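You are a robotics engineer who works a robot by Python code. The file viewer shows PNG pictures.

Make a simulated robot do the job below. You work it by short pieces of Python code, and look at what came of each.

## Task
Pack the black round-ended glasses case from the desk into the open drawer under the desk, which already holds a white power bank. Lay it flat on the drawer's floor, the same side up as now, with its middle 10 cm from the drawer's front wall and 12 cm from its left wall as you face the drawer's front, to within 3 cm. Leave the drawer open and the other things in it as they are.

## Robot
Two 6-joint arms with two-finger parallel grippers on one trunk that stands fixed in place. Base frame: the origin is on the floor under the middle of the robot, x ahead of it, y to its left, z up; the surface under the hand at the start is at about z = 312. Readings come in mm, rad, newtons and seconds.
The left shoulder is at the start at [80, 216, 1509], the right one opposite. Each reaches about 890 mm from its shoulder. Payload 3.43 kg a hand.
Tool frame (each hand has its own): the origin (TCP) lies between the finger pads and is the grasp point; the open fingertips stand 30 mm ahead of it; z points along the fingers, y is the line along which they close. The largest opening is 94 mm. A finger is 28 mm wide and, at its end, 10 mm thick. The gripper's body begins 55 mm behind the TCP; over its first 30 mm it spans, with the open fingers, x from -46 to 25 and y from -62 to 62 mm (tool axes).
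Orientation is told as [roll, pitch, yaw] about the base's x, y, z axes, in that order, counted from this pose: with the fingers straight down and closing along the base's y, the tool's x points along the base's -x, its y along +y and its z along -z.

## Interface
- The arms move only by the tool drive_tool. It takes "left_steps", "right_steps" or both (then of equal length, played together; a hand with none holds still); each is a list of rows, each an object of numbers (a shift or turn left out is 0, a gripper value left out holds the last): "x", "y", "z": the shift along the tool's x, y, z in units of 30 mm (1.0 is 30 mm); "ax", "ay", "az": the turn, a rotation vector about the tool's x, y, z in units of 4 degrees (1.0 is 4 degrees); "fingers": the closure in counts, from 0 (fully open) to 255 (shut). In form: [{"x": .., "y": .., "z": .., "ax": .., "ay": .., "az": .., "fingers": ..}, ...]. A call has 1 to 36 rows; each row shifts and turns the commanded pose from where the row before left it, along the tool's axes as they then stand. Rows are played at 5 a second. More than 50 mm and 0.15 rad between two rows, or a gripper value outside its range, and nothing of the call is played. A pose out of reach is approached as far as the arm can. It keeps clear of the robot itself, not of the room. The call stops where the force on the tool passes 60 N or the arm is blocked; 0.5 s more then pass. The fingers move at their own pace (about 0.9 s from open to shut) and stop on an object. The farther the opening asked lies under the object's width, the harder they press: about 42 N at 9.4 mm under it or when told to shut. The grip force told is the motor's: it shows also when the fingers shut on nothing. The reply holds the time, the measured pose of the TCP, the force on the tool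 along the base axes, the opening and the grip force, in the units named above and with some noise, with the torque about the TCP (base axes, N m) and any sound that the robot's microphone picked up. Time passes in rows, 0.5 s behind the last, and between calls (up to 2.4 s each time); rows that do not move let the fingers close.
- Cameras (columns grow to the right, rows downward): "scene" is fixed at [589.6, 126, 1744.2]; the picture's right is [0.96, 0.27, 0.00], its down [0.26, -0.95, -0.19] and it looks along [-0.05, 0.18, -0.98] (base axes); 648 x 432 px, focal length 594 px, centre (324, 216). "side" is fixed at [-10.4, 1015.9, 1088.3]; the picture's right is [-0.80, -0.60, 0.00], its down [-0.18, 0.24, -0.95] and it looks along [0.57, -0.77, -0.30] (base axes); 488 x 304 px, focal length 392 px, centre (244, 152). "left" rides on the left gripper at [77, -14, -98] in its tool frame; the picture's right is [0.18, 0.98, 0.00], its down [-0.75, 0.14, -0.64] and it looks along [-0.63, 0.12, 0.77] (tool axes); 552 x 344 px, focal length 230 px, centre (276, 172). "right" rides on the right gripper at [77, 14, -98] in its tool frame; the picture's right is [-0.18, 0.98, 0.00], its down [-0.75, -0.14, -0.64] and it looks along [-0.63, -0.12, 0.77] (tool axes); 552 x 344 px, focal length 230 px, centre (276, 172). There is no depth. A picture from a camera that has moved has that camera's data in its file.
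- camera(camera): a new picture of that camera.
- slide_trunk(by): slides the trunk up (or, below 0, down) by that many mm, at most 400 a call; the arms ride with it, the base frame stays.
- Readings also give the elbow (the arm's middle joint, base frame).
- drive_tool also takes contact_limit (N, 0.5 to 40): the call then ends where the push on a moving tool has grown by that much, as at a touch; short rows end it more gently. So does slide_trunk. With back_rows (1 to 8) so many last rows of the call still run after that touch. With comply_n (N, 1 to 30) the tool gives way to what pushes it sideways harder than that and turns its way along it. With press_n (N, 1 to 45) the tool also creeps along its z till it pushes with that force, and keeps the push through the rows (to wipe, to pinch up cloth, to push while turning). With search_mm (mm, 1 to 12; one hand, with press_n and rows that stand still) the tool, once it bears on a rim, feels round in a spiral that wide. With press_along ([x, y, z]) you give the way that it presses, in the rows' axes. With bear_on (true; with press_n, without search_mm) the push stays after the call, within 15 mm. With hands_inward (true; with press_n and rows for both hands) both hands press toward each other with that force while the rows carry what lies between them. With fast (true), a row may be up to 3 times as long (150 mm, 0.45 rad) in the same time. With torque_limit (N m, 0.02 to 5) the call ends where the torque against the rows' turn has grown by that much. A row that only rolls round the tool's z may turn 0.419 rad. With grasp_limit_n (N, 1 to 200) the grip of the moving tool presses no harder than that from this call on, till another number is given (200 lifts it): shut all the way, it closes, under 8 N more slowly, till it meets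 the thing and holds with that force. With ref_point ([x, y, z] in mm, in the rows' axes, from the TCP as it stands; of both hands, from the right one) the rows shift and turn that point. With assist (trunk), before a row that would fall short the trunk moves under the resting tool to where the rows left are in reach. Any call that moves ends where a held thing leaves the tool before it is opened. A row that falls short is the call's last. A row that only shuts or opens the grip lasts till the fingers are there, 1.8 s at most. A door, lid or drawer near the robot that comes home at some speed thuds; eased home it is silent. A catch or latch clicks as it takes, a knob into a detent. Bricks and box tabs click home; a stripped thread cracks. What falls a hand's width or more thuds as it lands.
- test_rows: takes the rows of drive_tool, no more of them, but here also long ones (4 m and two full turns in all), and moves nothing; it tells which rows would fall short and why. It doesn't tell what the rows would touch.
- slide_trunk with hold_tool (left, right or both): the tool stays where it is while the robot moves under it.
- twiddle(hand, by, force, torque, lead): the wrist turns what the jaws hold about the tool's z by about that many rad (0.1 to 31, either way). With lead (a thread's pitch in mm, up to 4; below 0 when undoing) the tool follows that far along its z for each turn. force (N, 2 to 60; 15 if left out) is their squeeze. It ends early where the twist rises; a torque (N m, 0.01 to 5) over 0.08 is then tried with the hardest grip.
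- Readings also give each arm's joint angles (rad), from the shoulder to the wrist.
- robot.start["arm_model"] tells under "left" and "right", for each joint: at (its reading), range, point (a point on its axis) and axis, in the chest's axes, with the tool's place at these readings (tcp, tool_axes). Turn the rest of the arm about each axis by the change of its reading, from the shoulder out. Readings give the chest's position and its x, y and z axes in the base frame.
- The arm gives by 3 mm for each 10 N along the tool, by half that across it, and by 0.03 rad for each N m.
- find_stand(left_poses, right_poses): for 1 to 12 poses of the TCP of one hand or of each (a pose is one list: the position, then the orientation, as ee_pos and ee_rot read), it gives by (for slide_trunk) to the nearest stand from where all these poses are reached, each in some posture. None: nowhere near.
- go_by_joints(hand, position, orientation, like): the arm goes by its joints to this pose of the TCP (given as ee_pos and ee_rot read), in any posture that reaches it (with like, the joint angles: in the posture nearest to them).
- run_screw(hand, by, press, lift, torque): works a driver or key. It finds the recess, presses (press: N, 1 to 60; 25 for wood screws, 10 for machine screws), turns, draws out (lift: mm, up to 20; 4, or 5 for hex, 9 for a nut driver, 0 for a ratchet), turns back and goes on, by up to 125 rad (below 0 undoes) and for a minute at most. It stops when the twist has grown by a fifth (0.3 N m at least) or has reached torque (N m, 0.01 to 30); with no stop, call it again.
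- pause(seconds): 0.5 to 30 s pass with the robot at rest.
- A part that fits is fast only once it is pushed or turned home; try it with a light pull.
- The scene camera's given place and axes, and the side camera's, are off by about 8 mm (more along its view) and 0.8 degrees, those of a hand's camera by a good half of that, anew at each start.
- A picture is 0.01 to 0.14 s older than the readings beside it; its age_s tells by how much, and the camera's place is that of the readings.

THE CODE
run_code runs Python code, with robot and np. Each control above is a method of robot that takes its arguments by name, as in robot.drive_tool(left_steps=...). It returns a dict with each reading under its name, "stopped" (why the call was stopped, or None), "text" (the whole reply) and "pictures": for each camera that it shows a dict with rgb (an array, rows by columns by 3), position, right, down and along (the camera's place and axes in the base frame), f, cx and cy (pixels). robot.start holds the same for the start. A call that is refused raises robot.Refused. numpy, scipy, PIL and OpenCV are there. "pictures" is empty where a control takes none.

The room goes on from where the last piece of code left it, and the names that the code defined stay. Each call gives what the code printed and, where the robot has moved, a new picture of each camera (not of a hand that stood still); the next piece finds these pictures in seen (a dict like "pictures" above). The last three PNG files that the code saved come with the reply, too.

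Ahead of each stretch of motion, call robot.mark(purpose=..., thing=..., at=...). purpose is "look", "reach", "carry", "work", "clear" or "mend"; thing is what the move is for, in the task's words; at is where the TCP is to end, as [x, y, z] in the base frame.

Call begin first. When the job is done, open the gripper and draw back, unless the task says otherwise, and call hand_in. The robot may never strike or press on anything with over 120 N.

Request:
begin()

```text
The code runs in /workdir/runs/start0.
time: 0.0
left_ee_pos: [377.7, 511.7, 1058.9]
left_ee_rot: [0.001, 0.002, 0.001]
left_force: [0.3, 0.7, -0.2]
left_moment: [-0.01, 0.02, -0.02]
left_gripper_width: 93.8
left_grip_force: 0.1
left_joint angles: [0.784, 0.223, 0.0, 1.787, 0.0, -2.011, -0.784]
left_elbow: [162.3, 297.2, 1164.1]
right_ee_pos: [497.4, 43.7, 1008.1]
right_ee_rot: [-0.001, 0.0, -0.001]
right_force: [-0.1, 0.2, 0.2]
right_moment: [-0.02, -0.01, -0.03]
right_gripper_width: 94.0
right_grip_force: 0.2
right_joint angles: [-0.557, 0.391, 0.0, 1.377, 0.0, -1.768, 0.557]
right_elbow: [225.9, -122.8, 1189.4]
trunk travel left (down, up): [-840.0, 0.0]
chest position: [-0.3, 0.4, 1507.3]
chest axes: [[1.0, 0.0, -0.0002], [0.0, 1.0, -0.0001], [0.0002, 0.0001, 1.0]]
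at 0 s; pictures: scene, right, left, side
```

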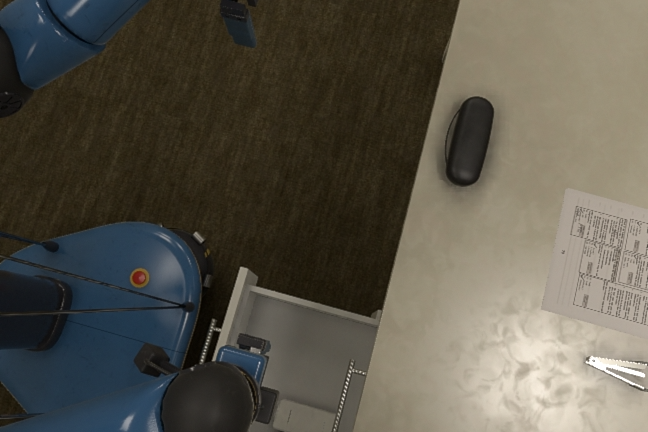

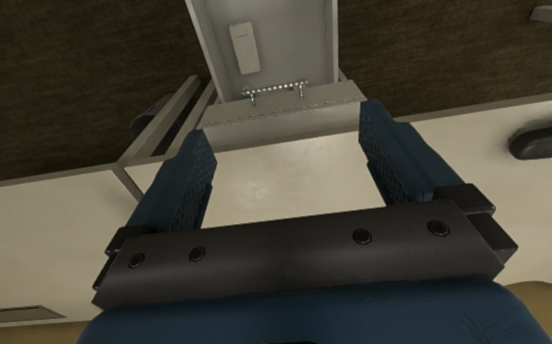

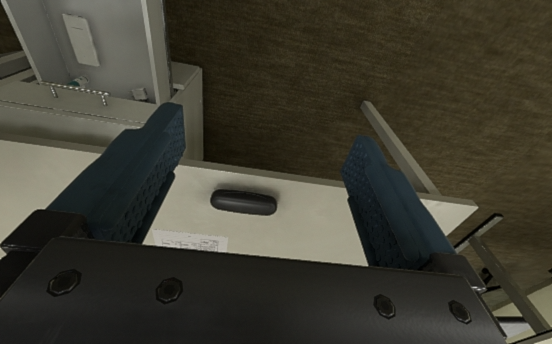

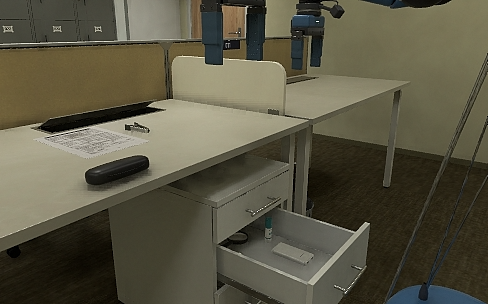

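```python
from PIL import Image
import json
S=robot.start
print(S.keys())
for k,p in S['pictures'].items():
    print(k,{a:(np.round(b,4).tolist() if a!='rgb' else b.shape) for a,b in p.items()})
print(S['arm_model'])
def up(p,box,s,name):
    im=Image.fromarray(p['rgb'].astype(np.uint8))
    if box: im=im.crop(box)
    im=im.resize((int(im.width*s),int(im.height*s)),Image.BICUBIC); im.save(name)
P0=S['pictures']
up(P0['scene'],None,2.5,'a.png');up(P0['side'],None,3,'b.png');up(P0['right'],None,3,'c.png')
```

```text
dict_keys(['stopped', 'text', 'time', 'left_ee_pos', 'left_ee_rot', 'left_force', 'left_moment', 'left_gripper_width', 'left_grip_force', 'left_joint angles', 'left_elbow', 'right_ee_pos', 'right_ee_rot', 'right_force', 'right_moment', 'right_gripper_width', 'right_grip_force', 'right_joint angles', 'right_elbow', 'trunk travel left (down, up)', 'chest position', 'chest axes', 'pictures', 'arm_model'])
scene {'position': [589.6, 126.0, 1744.2], 'right': [0.9633, 0.2685, 0.0], 'down': [0.2635, -0.9457, -0.1903], 'along': [-0.0511, 0.1833, -0.9817], 'f': 593.5, 'cx': 324.0, 'cy': 216.0, 'age_s': 0.092, 'rgb': (432, 648, 3)}
right {'position': [421.1, 59.9, 1106.1], 'right': [0.1847, 0.9828, 0.0011], 'down': [0.7539, -0.1424, 0.6413], 'along': [0.6304, -0.1176, -0.7673], 'f': 230.5, 'cx': 276.0, 'cy': 172.0, 'age_s': 0.016, 'rgb': (344, 552, 3)}
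left {'position': [302.0, 497.7, 1158.1], 'right': [-0.1836, 0.983, -0.0007], 'down': [0.7535, 0.1412, 0.6421], 'along': [0.6312, 0.1173, -0.7667], 'f': 230.5, 'cx': 276.0, 'cy': 172.0, 'age_s': 0.014, 'rgb': (344, 552, 3)}
side {'position': [-10.4, 1015.9, 1088.3], 'right': [-0.8026, -0.5965, 0.0], 'down': [-0.1805, 0.2429, -0.9531], 'along': [0.5685, -0.765, -0.3026], 'f': 391.8, 'cx': 244.0, 'cy': 152.0, 'age_s': 0.05, 'rgb': (304, 488, 3)}
{'left': {'at': [0.784, 0.2234, 0.0, 1.78634, 0.0, -2.00992, -0.784], 'range': [[-1.8675, 1.8675], [-1.15192, 2.16421], [0.0, 0.0], [0.03491, 2.56563], [-2.86234, 2.86234], [-2.00713, 2.00713], [-3.00197, 3.00197]], 'point': [[79.7, 215.4, 102.1], [79.7, 215.4, 0.3], [96.8, 232.5, -105.8], [162.2, 297.7, -344.9], [238.5, 373.7, -335.2], [376.8, 511.7, -243.4], [376.9, 511.7, -313.4]], 'axis': [[-0.0002, -0.0001, 1.0], [0.7061, -0.7081, 0.0001], [0.0, 0.0, 0.0], [0.7061, -0.7081, 0.0001], [-0.6409, -0.6391, -0.4253], [0.7061, -0.7081, 0.0], [-0.0002, -0.0002, 1.0]], 'slides': [False, False, False, False, False, False, False], 'tcp': [376.9, 511.8, -448.4], 'tool_axes': [[-1.0, 0.0, -0.0002], [0.0, 1.0, 0.0002], [0.0002, 0.0002, -1.0]]}, 'right': {'at': [-0.55693, 0.39113, 0.0, 1.37672, 0.0, -1.76784, 0.55693], 'range': [[-1.8675, 1.8675], [-1.15192, 2.16421], [0.0, 0.0], [0.03491, 2.56563], [-2.86234, 2.86234], [-2.00713, 2.00713], [-3.00197, 3.00197]], 'point': [[79.7, -215.8, 102.1], [79.7, -215.8, 0.2], [114.9, -193.9, -100.3], [226.1, -124.6, -320.7], [316.8, -68.1, -337.1], [496.6, 43.8, -294.8], [496.6, 43.8, -364.8]], 'axis': [[0.0002, 0.0001, -1.0], [0.5286, -0.8489, 0.0], [0.0, 0.0, 0.0], [0.5286, -0.8489, 0.0], [0.8324, 0.5184, 0.196], [0.5286, -0.8489, 0.0001], [0.0002, 0.0001, -1.0]], 'slides': [False, False, False, False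, False, False, False], 'tcp': [496.6, 43.8, -499.8], 'tool_axes': [[-1.0, -0.0001, -0.0002], [-0.0001, 1.0, 0.0001], [0.0002, 0.0001, -1.0]]}}
at 0 s; pictures: a.png, b.png, c.png
```

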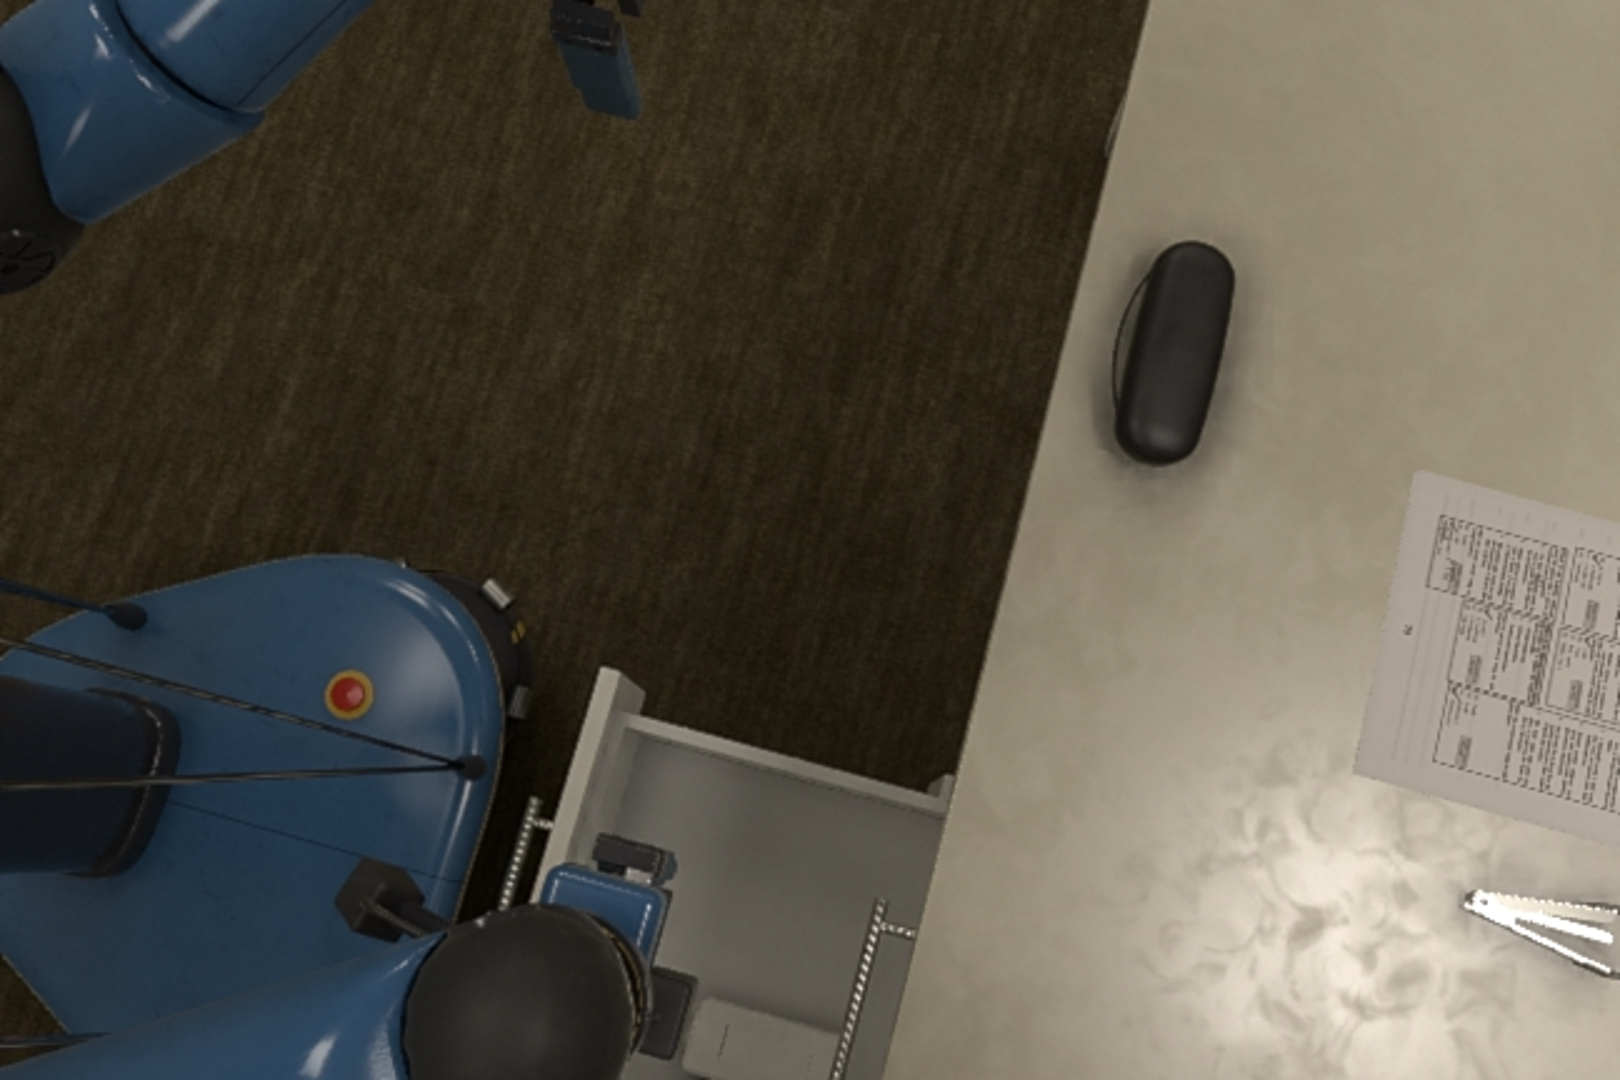

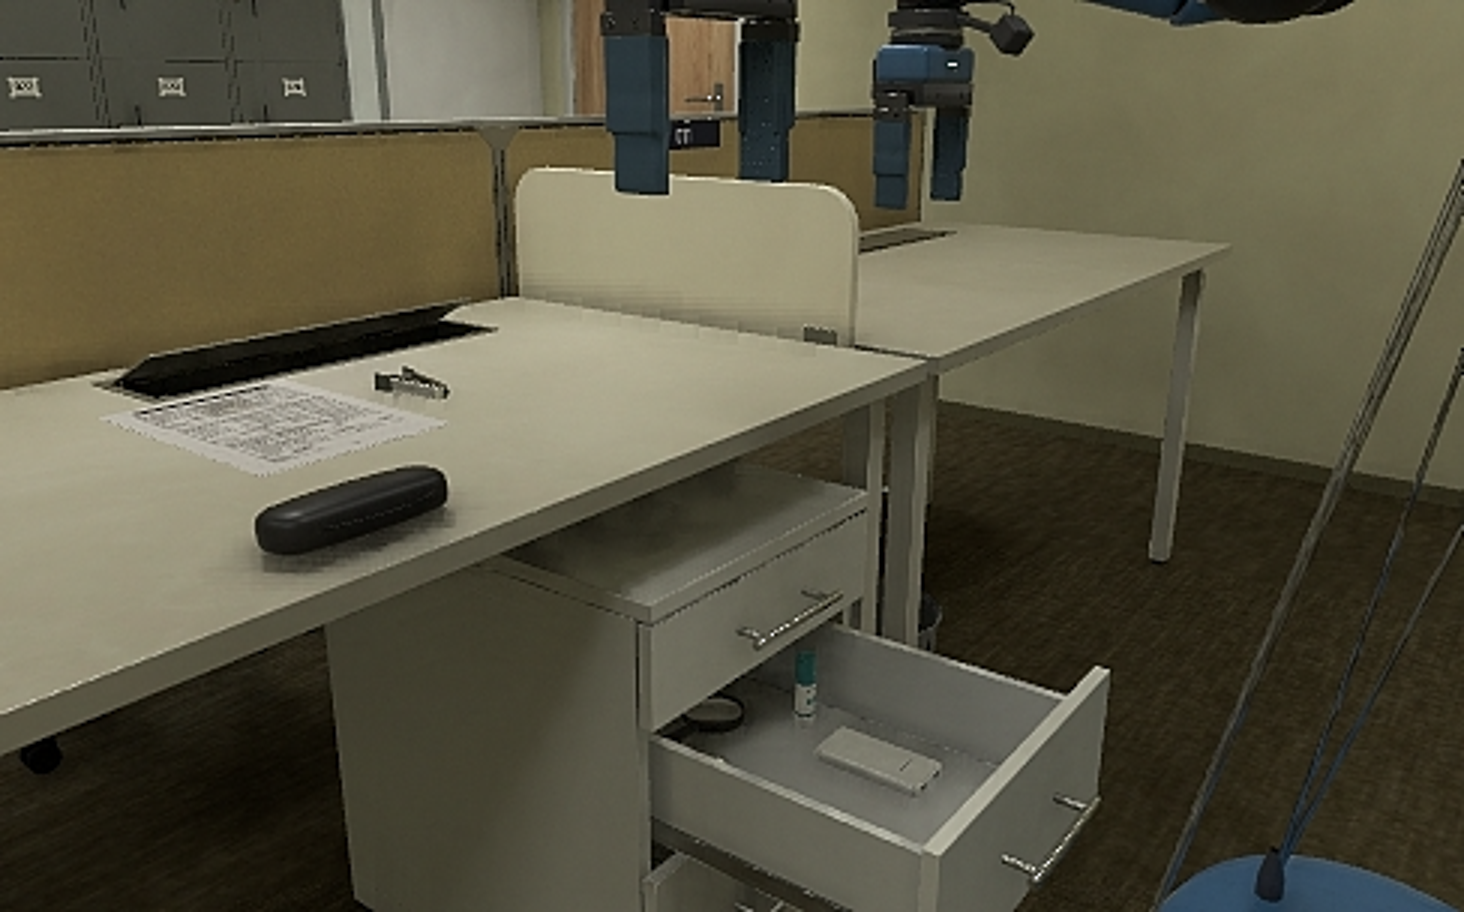

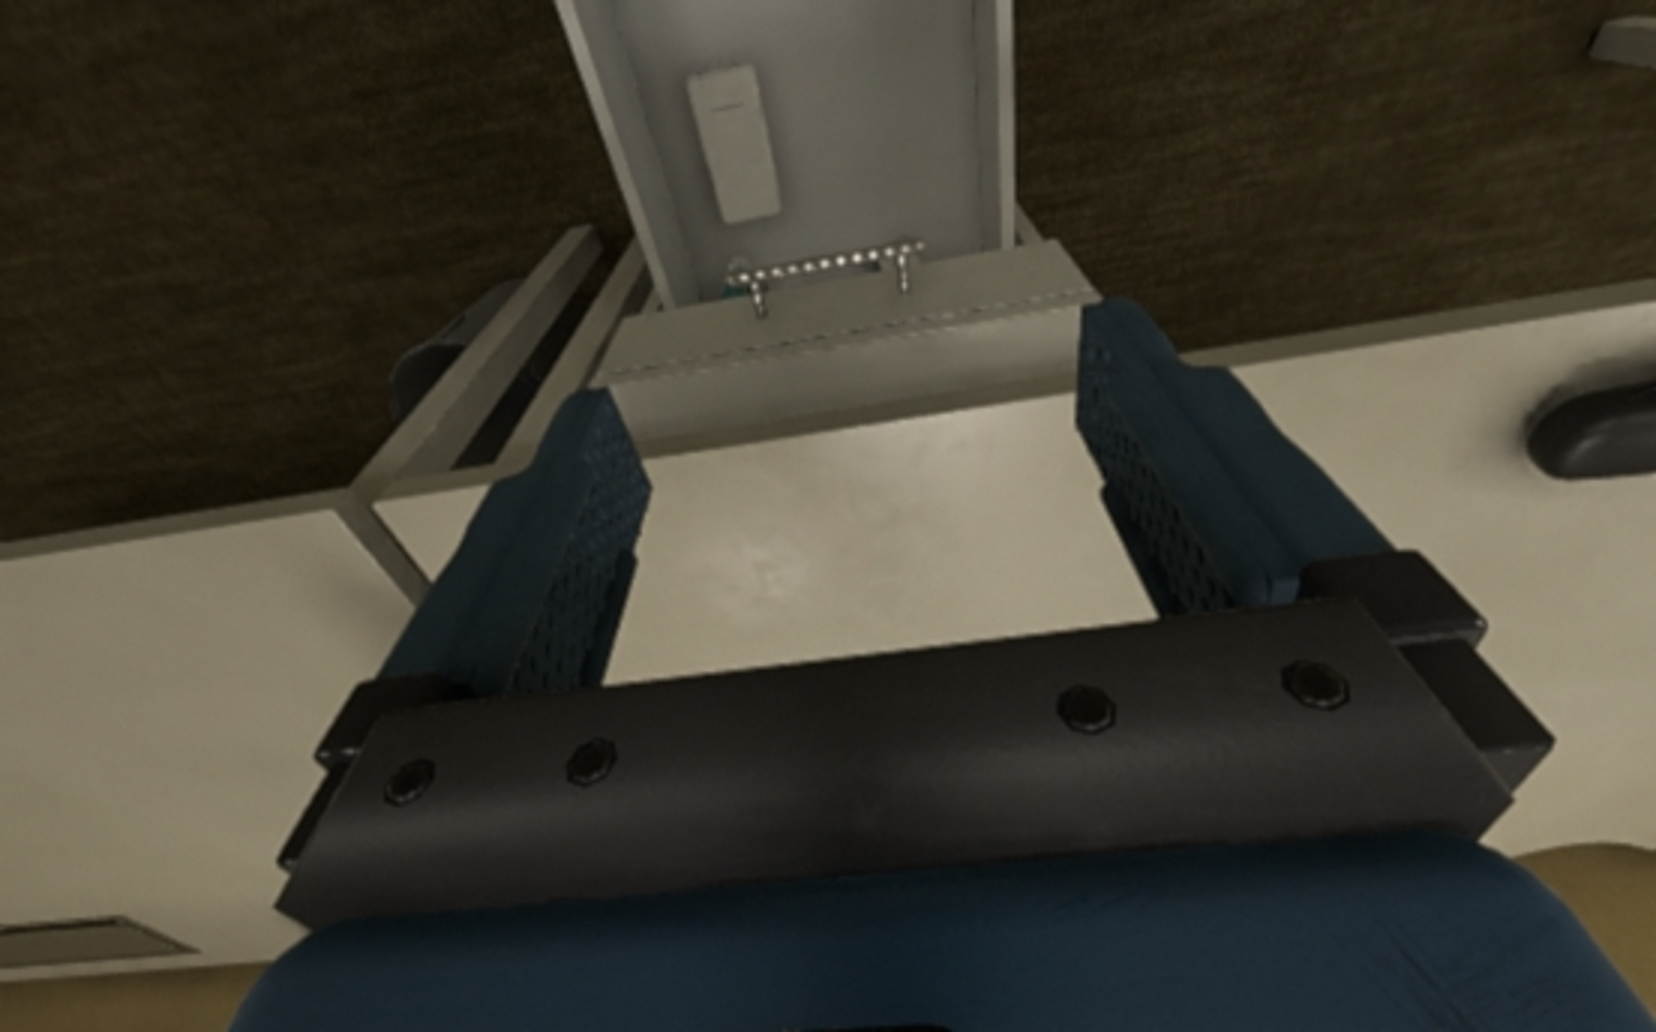

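```python
from PIL import ImageDraw
def grid(p,box,s,name,step=10,gain=1.0):
    a=np.clip(p['rgb'].astype(float)*gain,0,255).astype(np.uint8)
    im=Image.fromarray(a).crop(box)
    im=im.resize((int(im.width*s),int(im.height*s)),Image.BICUBIC)
    d=ImageDraw.Draw(im)
    for x in range((box[0]//step+1)*step,box[2],step):
        X=(x-box[0])*s; d.line([(X,0),(X,8)],fill=(255,255,0)); d.text((X+2,8),str(x),fill=(255,255,0))
        for y in range((box[1]//step+1)*step,box[3],step):
            Y=(y-box[1])*s; d.ellipse([X-1,Y-1,X+1,Y+1],fill=(255,0,0))
    for y in range((box[1]//step+1)*step,box[3],step):
        Y=(y-box[1])*s; d.line([(0,Y),(8,Y)],fill=(255,255,0)); d.text((10,Y-4),str(y),fill=(255,255,0))
    im.save(name)
grid(P0['scene'],(190,250,400,432),7,'a.png',gain=1.3)
grid(P0['side'],(200,180,390,304),8,'b.png',gain=1.5)
grid(P0['left'],(0,0,300,230),5,'c.png',gain=1.4)
```

```text
at 0 s; pictures: a.png, b.png, c.png
```

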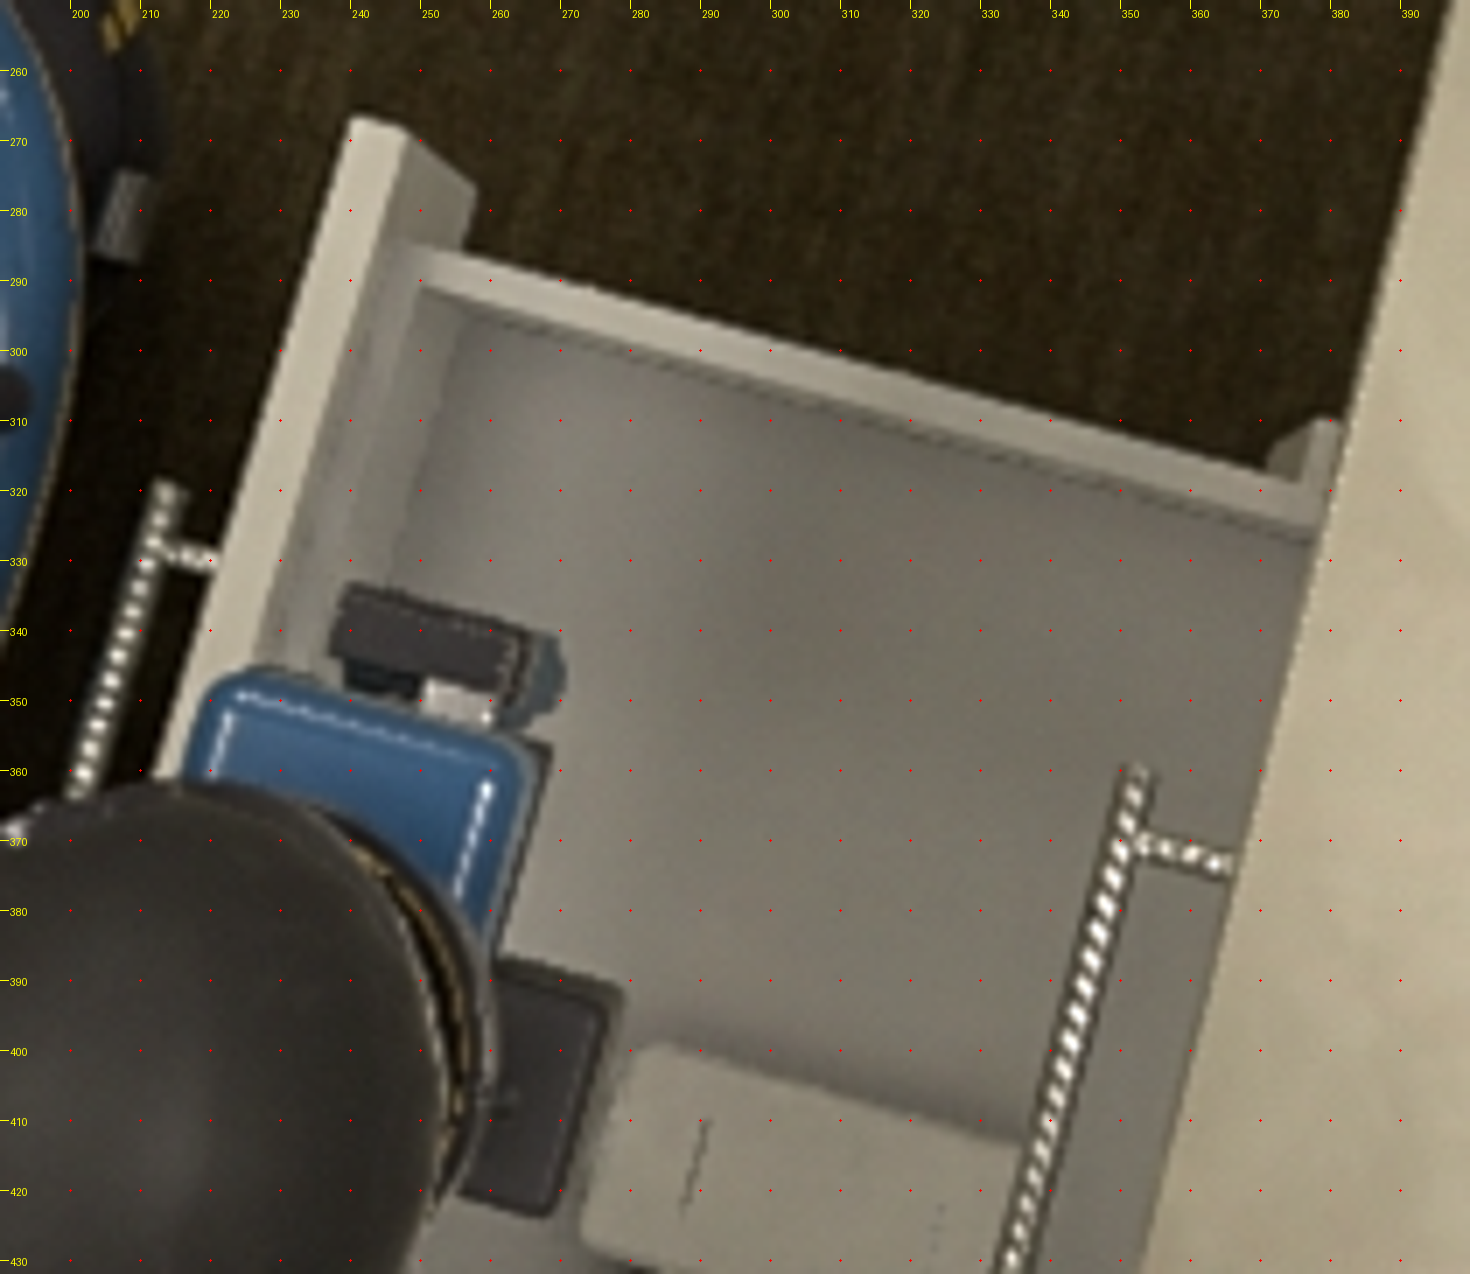

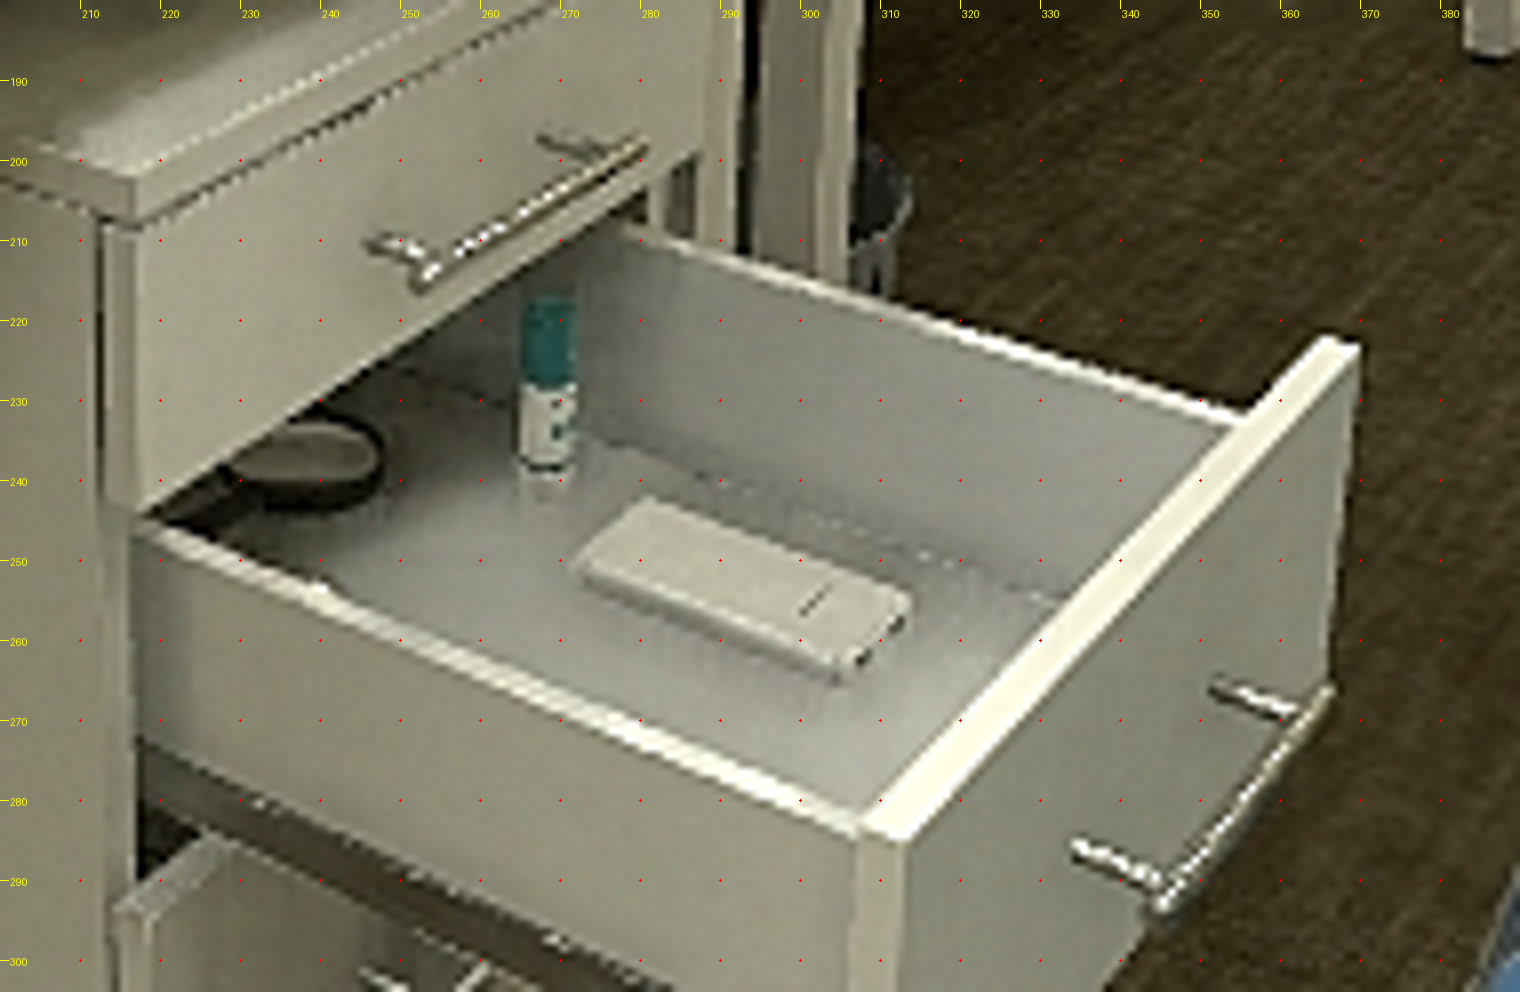

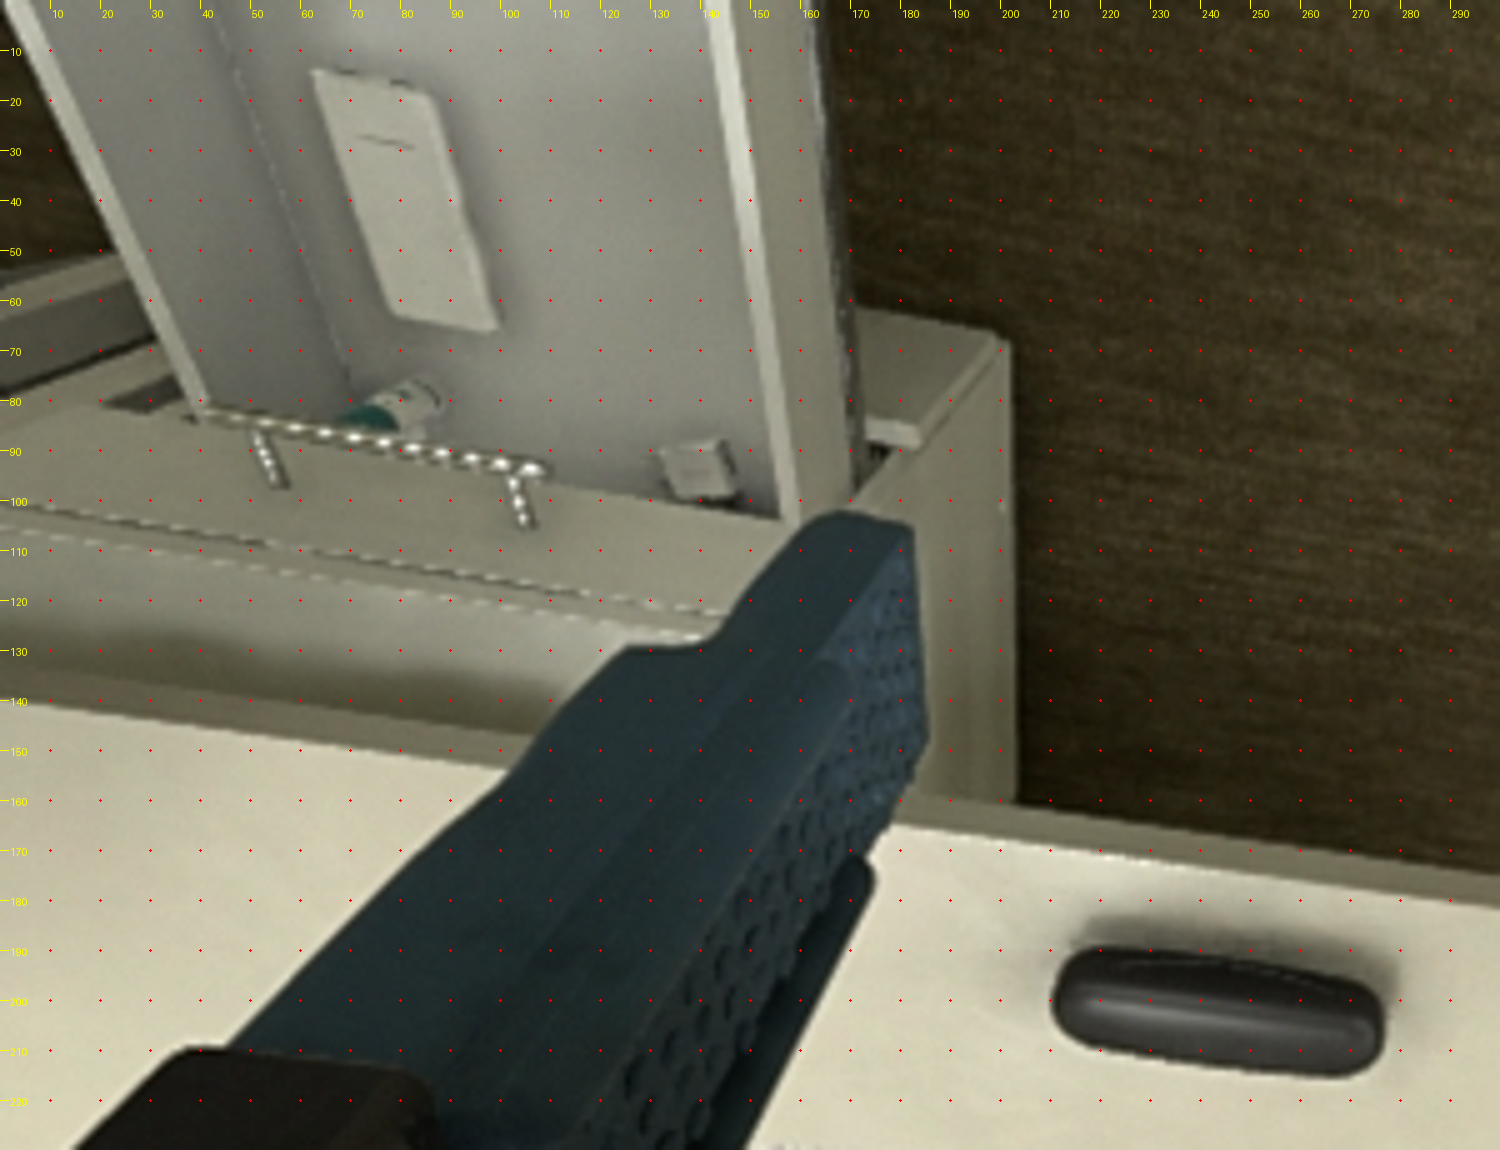

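```python
grid(P0['scene'],(410,80,530,200),9,'a.png',gain=1.5)
grid(P0['side'],(20,110,190,220),8,'b.png',gain=1.7)
grid(P0['right'],(170,0,390,160),7,'c.png',gain=1.5)
```

```text
at 0 s; pictures: a.png, b.png, c.png
```

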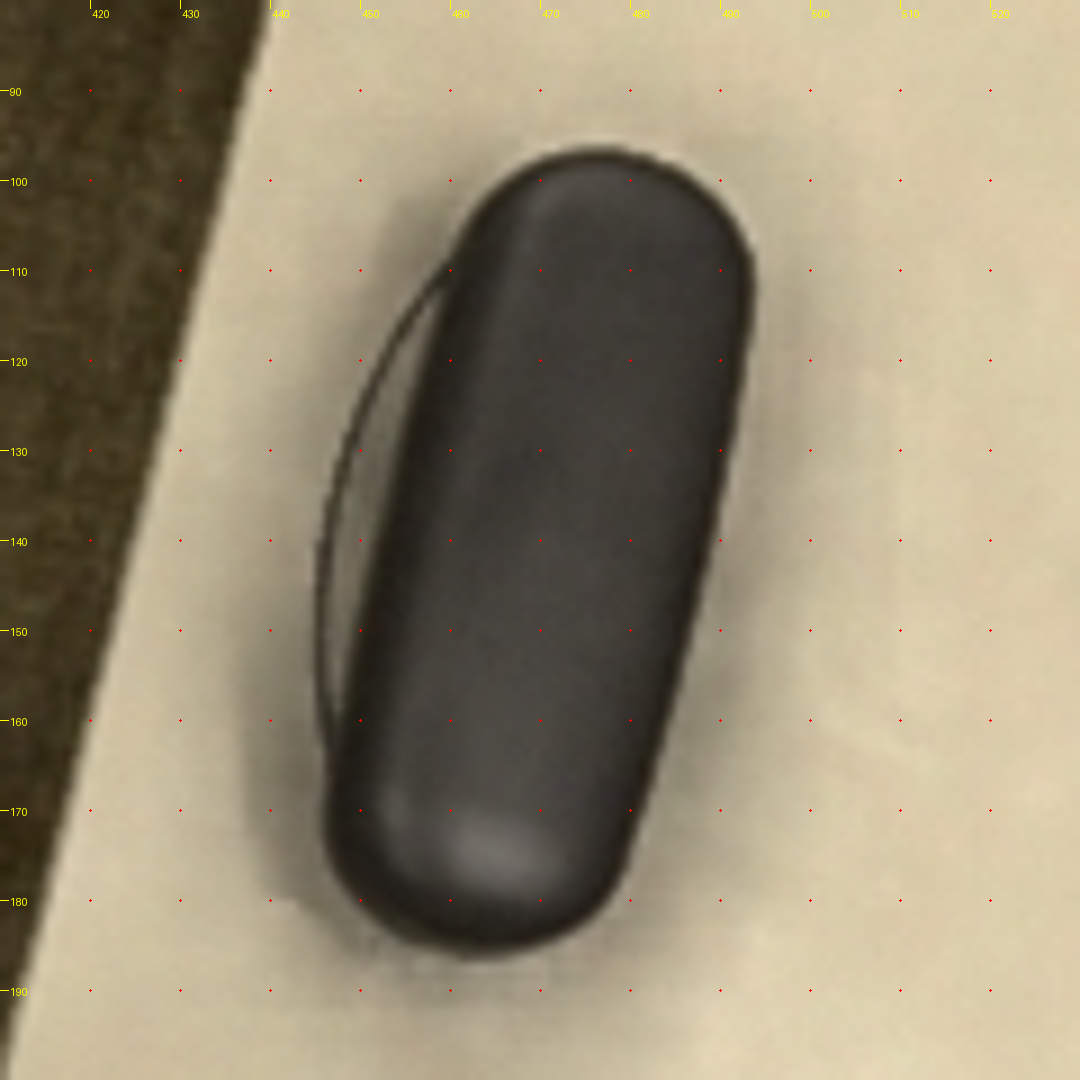

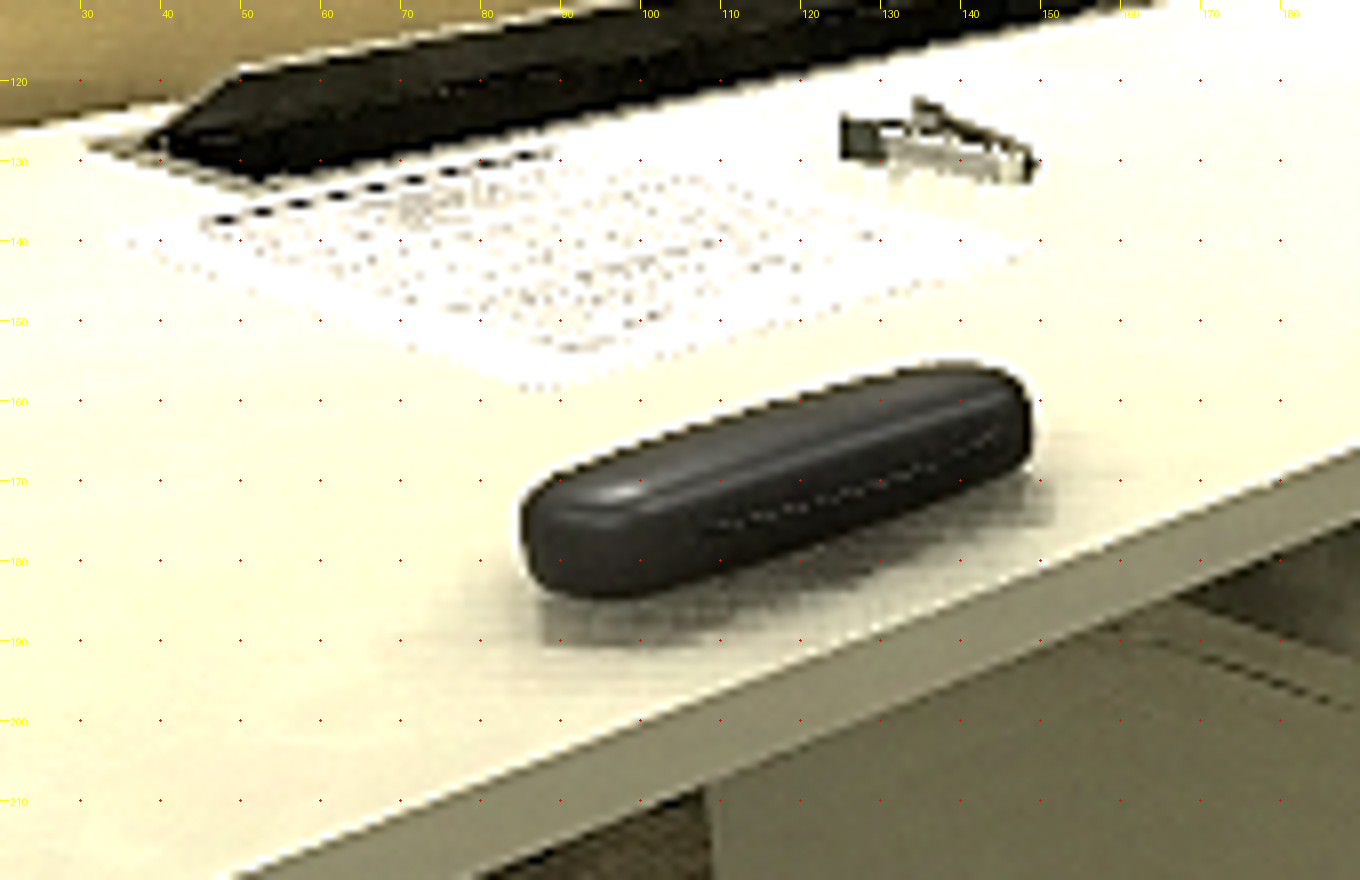

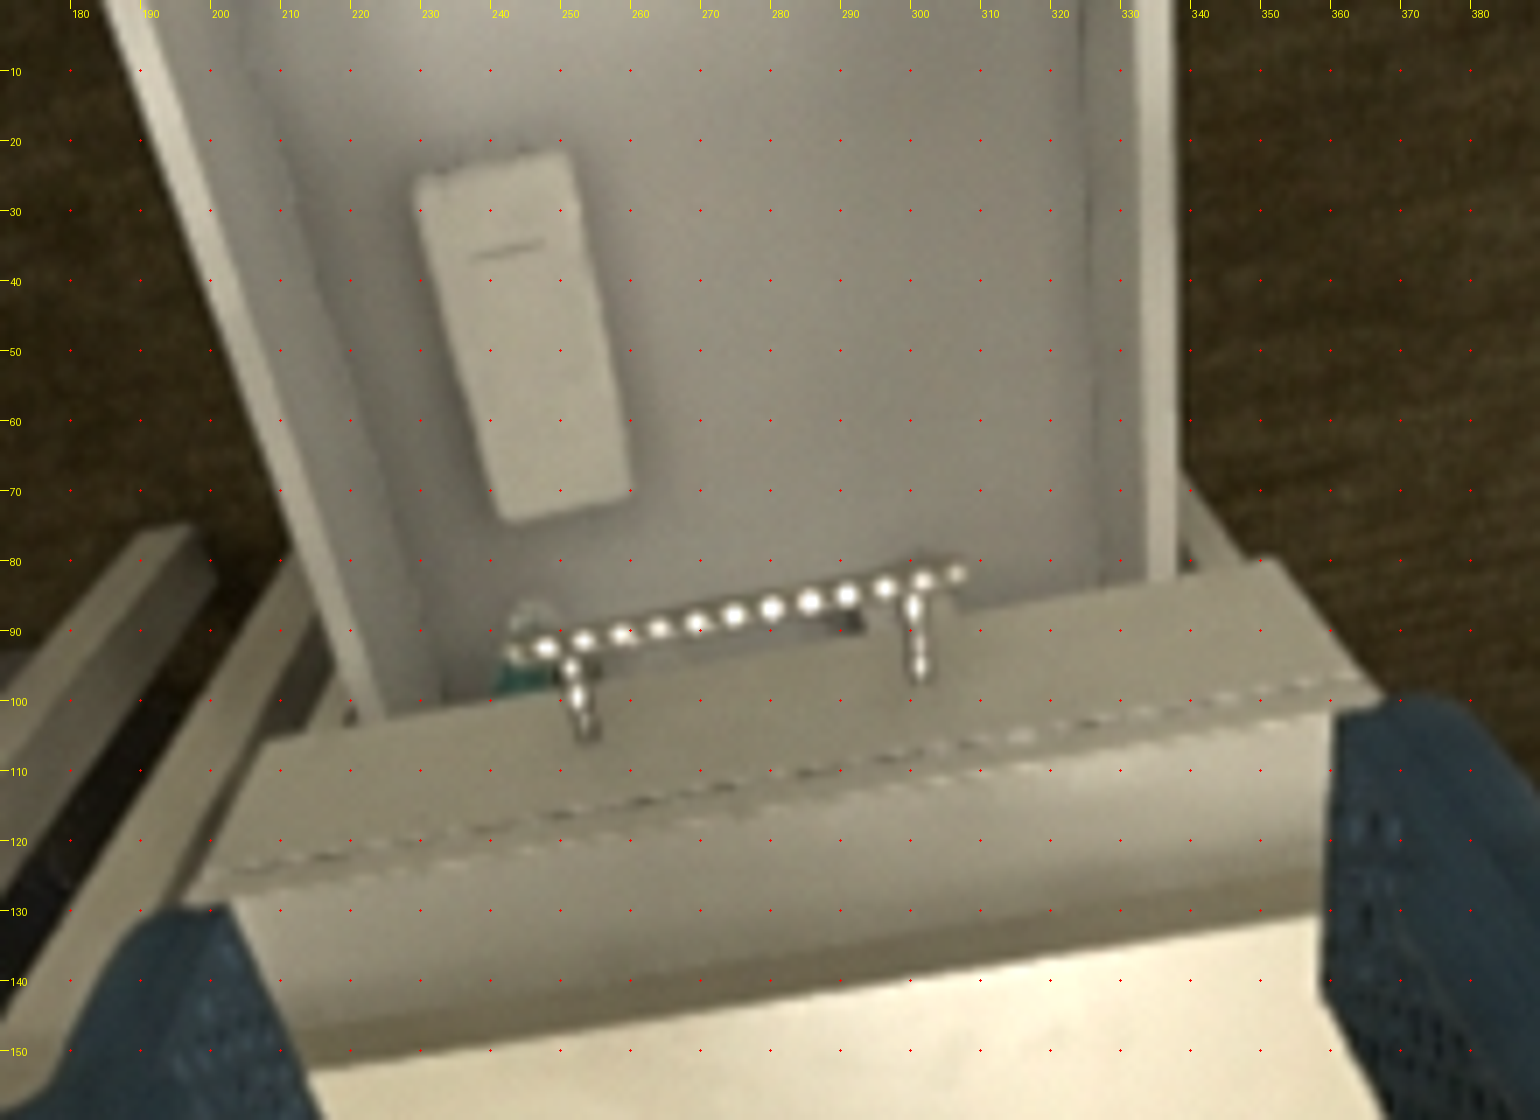

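```python
def ray(p,u,v):
    d=np.array(p['along'])+np.array(p['right'])*(u-p['cx'])/p['f']+np.array(p['down'])*(v-p['cy'])/p['f']
    return np.array(p['position'],float),d/np.linalg.norm(d)
def onz(p,u,v,z):
    o,d=ray(p,u,v); return o+d*(z-o[2])/d[2]
def proj(p,X):
    d=np.array(X,float)-np.array(p['position']); z=d@np.array(p['along'])
    return np.stack([p['cx']+p['f']*(d@np.array(p['right']))/z,p['cy']+p['f']*(d@np.array(p['down']))/z],-1)
def tri(obs):
    A=np.zeros((3,3));b=np.zeros(3)
    for p,u,v in obs:
        o,d=ray(p,u,v);M=np.eye(3)-np.outer(d,d);A+=M;b+=M@o
    X=np.linalg.solve(A,b)
    return X.round(1),[ (proj(p,X)-[u,v]).round(1).tolist() for p,u,v in obs]
sc,sd,L,R=P0['scene'],P0['side'],P0['left'],P0['right']
pts={
'front top outer left':[(sc,240,266.5),(sd,313,285)],
'front top inner left':[(sc,248,268.5),(sd,307.5,283)],
'pb front left':[(sc,281.5,398),(sd,305.5,263),(L,86,18),(R,251,21.3)],
'pb front right':[(sc,272,428),(sd,314.3,254.7),(L,62,13.5),(R,228.7,25.3)],
'pb back left':[(sd,271,250.3),(L,100,66.5),(R,260.5,70.7)],
'pb back right':[(sd,281,242),(L,78,63),(R,241.7,75)],
'handle left end':[(sc,352.7,359.3),(sd,252,215.5),(L,109.5,94),(R,308,81.7)],
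'handle left root':[(sd,246.3,210.3),(L,105,105),(R,301.5,97)],
'handle right root':[(sd,267.7,197.5),(L,56,97),(R,254,105.3)],
'case':[(sc,470,141.5),(sd,117,170),(L,243.7,202.3)],
'paper a':[(sc,566.5,188),(sd,87,159)],
'paper b':[(sc,541.3,309),(sd,149.5,141.5)],
'cab top left':[(sd,217,202),(R,368,100)],
'drawer handle left':[(sc,211.8,328.3),(sd,346,290.5)],
}
for k,o in pts.items(): print(k,*tri(o))
```

```text
front top outer left [370.2 208.1 443.7] [[-2.2, 0.5], [-1.9, 0.0]]
front top inner left [387.4 208.2 442.4] [[-2.7, 0.6], [-2.2, 0.0]]
pb front left [511.  -41.  322.6] [[-9.7, -5.2], [0.6, 0.1], [5.6, 6.1], [-3.7, 6.1]]
pb front right [ 510.3 -108.4  321.1] [[-8.9, -5.9], [1.0, 0.1], [6.0, 5.5], [-3.6, 6.6]]
pb back left [635.3 -31.5 335.4] [[2.9, -1.0], [4.2, 1.4], [-0.5, 1.3]]
pb back right [634.  -94.1 341.3] [[2.4, -1.4], [4.9, 1.4], [-0.9, 0.9]]
handle left end [642.   91.2 516.4] [[-8.3, -4.2], [0.8, -0.0], [5.0, 3.4], [-4.2, 5.6]]
handle left root [665.   79.1 527.8] [[2.8, -1.3], [5.0, 0.9], [-1.0, 1.5]]
handle right root [664.1 -46.3 528.7] [[2.8, -1.4], [6.0, 0.9], [-0.8, 1.6]]
case [743.5 499.2 766.6] [[-1.5, 1.0], [0.7, 1.1], [0.7, 2.1]]
paper a [924.5 468.3 752.8] [[-1.1, 0.7], [-0.8, -0.3]]
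paper b [923.7 254.8 752.4] [[-1.5, 0.8], [-0.9, -0.2]]
cab top left [668.4 227.7 604.5] [[1.2, 0.8], [0.9, 1.6]]
drawer handle left [334.   60.1 352.9] [[-2.4, 0.5], [-1.9, 0.1]]
at 0 s; pictures: none, as the robot has not moved
```

```python
grid(P0['side'],(190,0,350,90),10,'a.png',gain=1.5)
grid(P0['scene'],(200,0,290,60),12,'b.png',gain=2.2)
grid(P0['left'],(130,80,552,344),4,'c.png',step=20,gain=1.3)
```

```text
at 0 s; pictures: a.png, b.png, c.png
```

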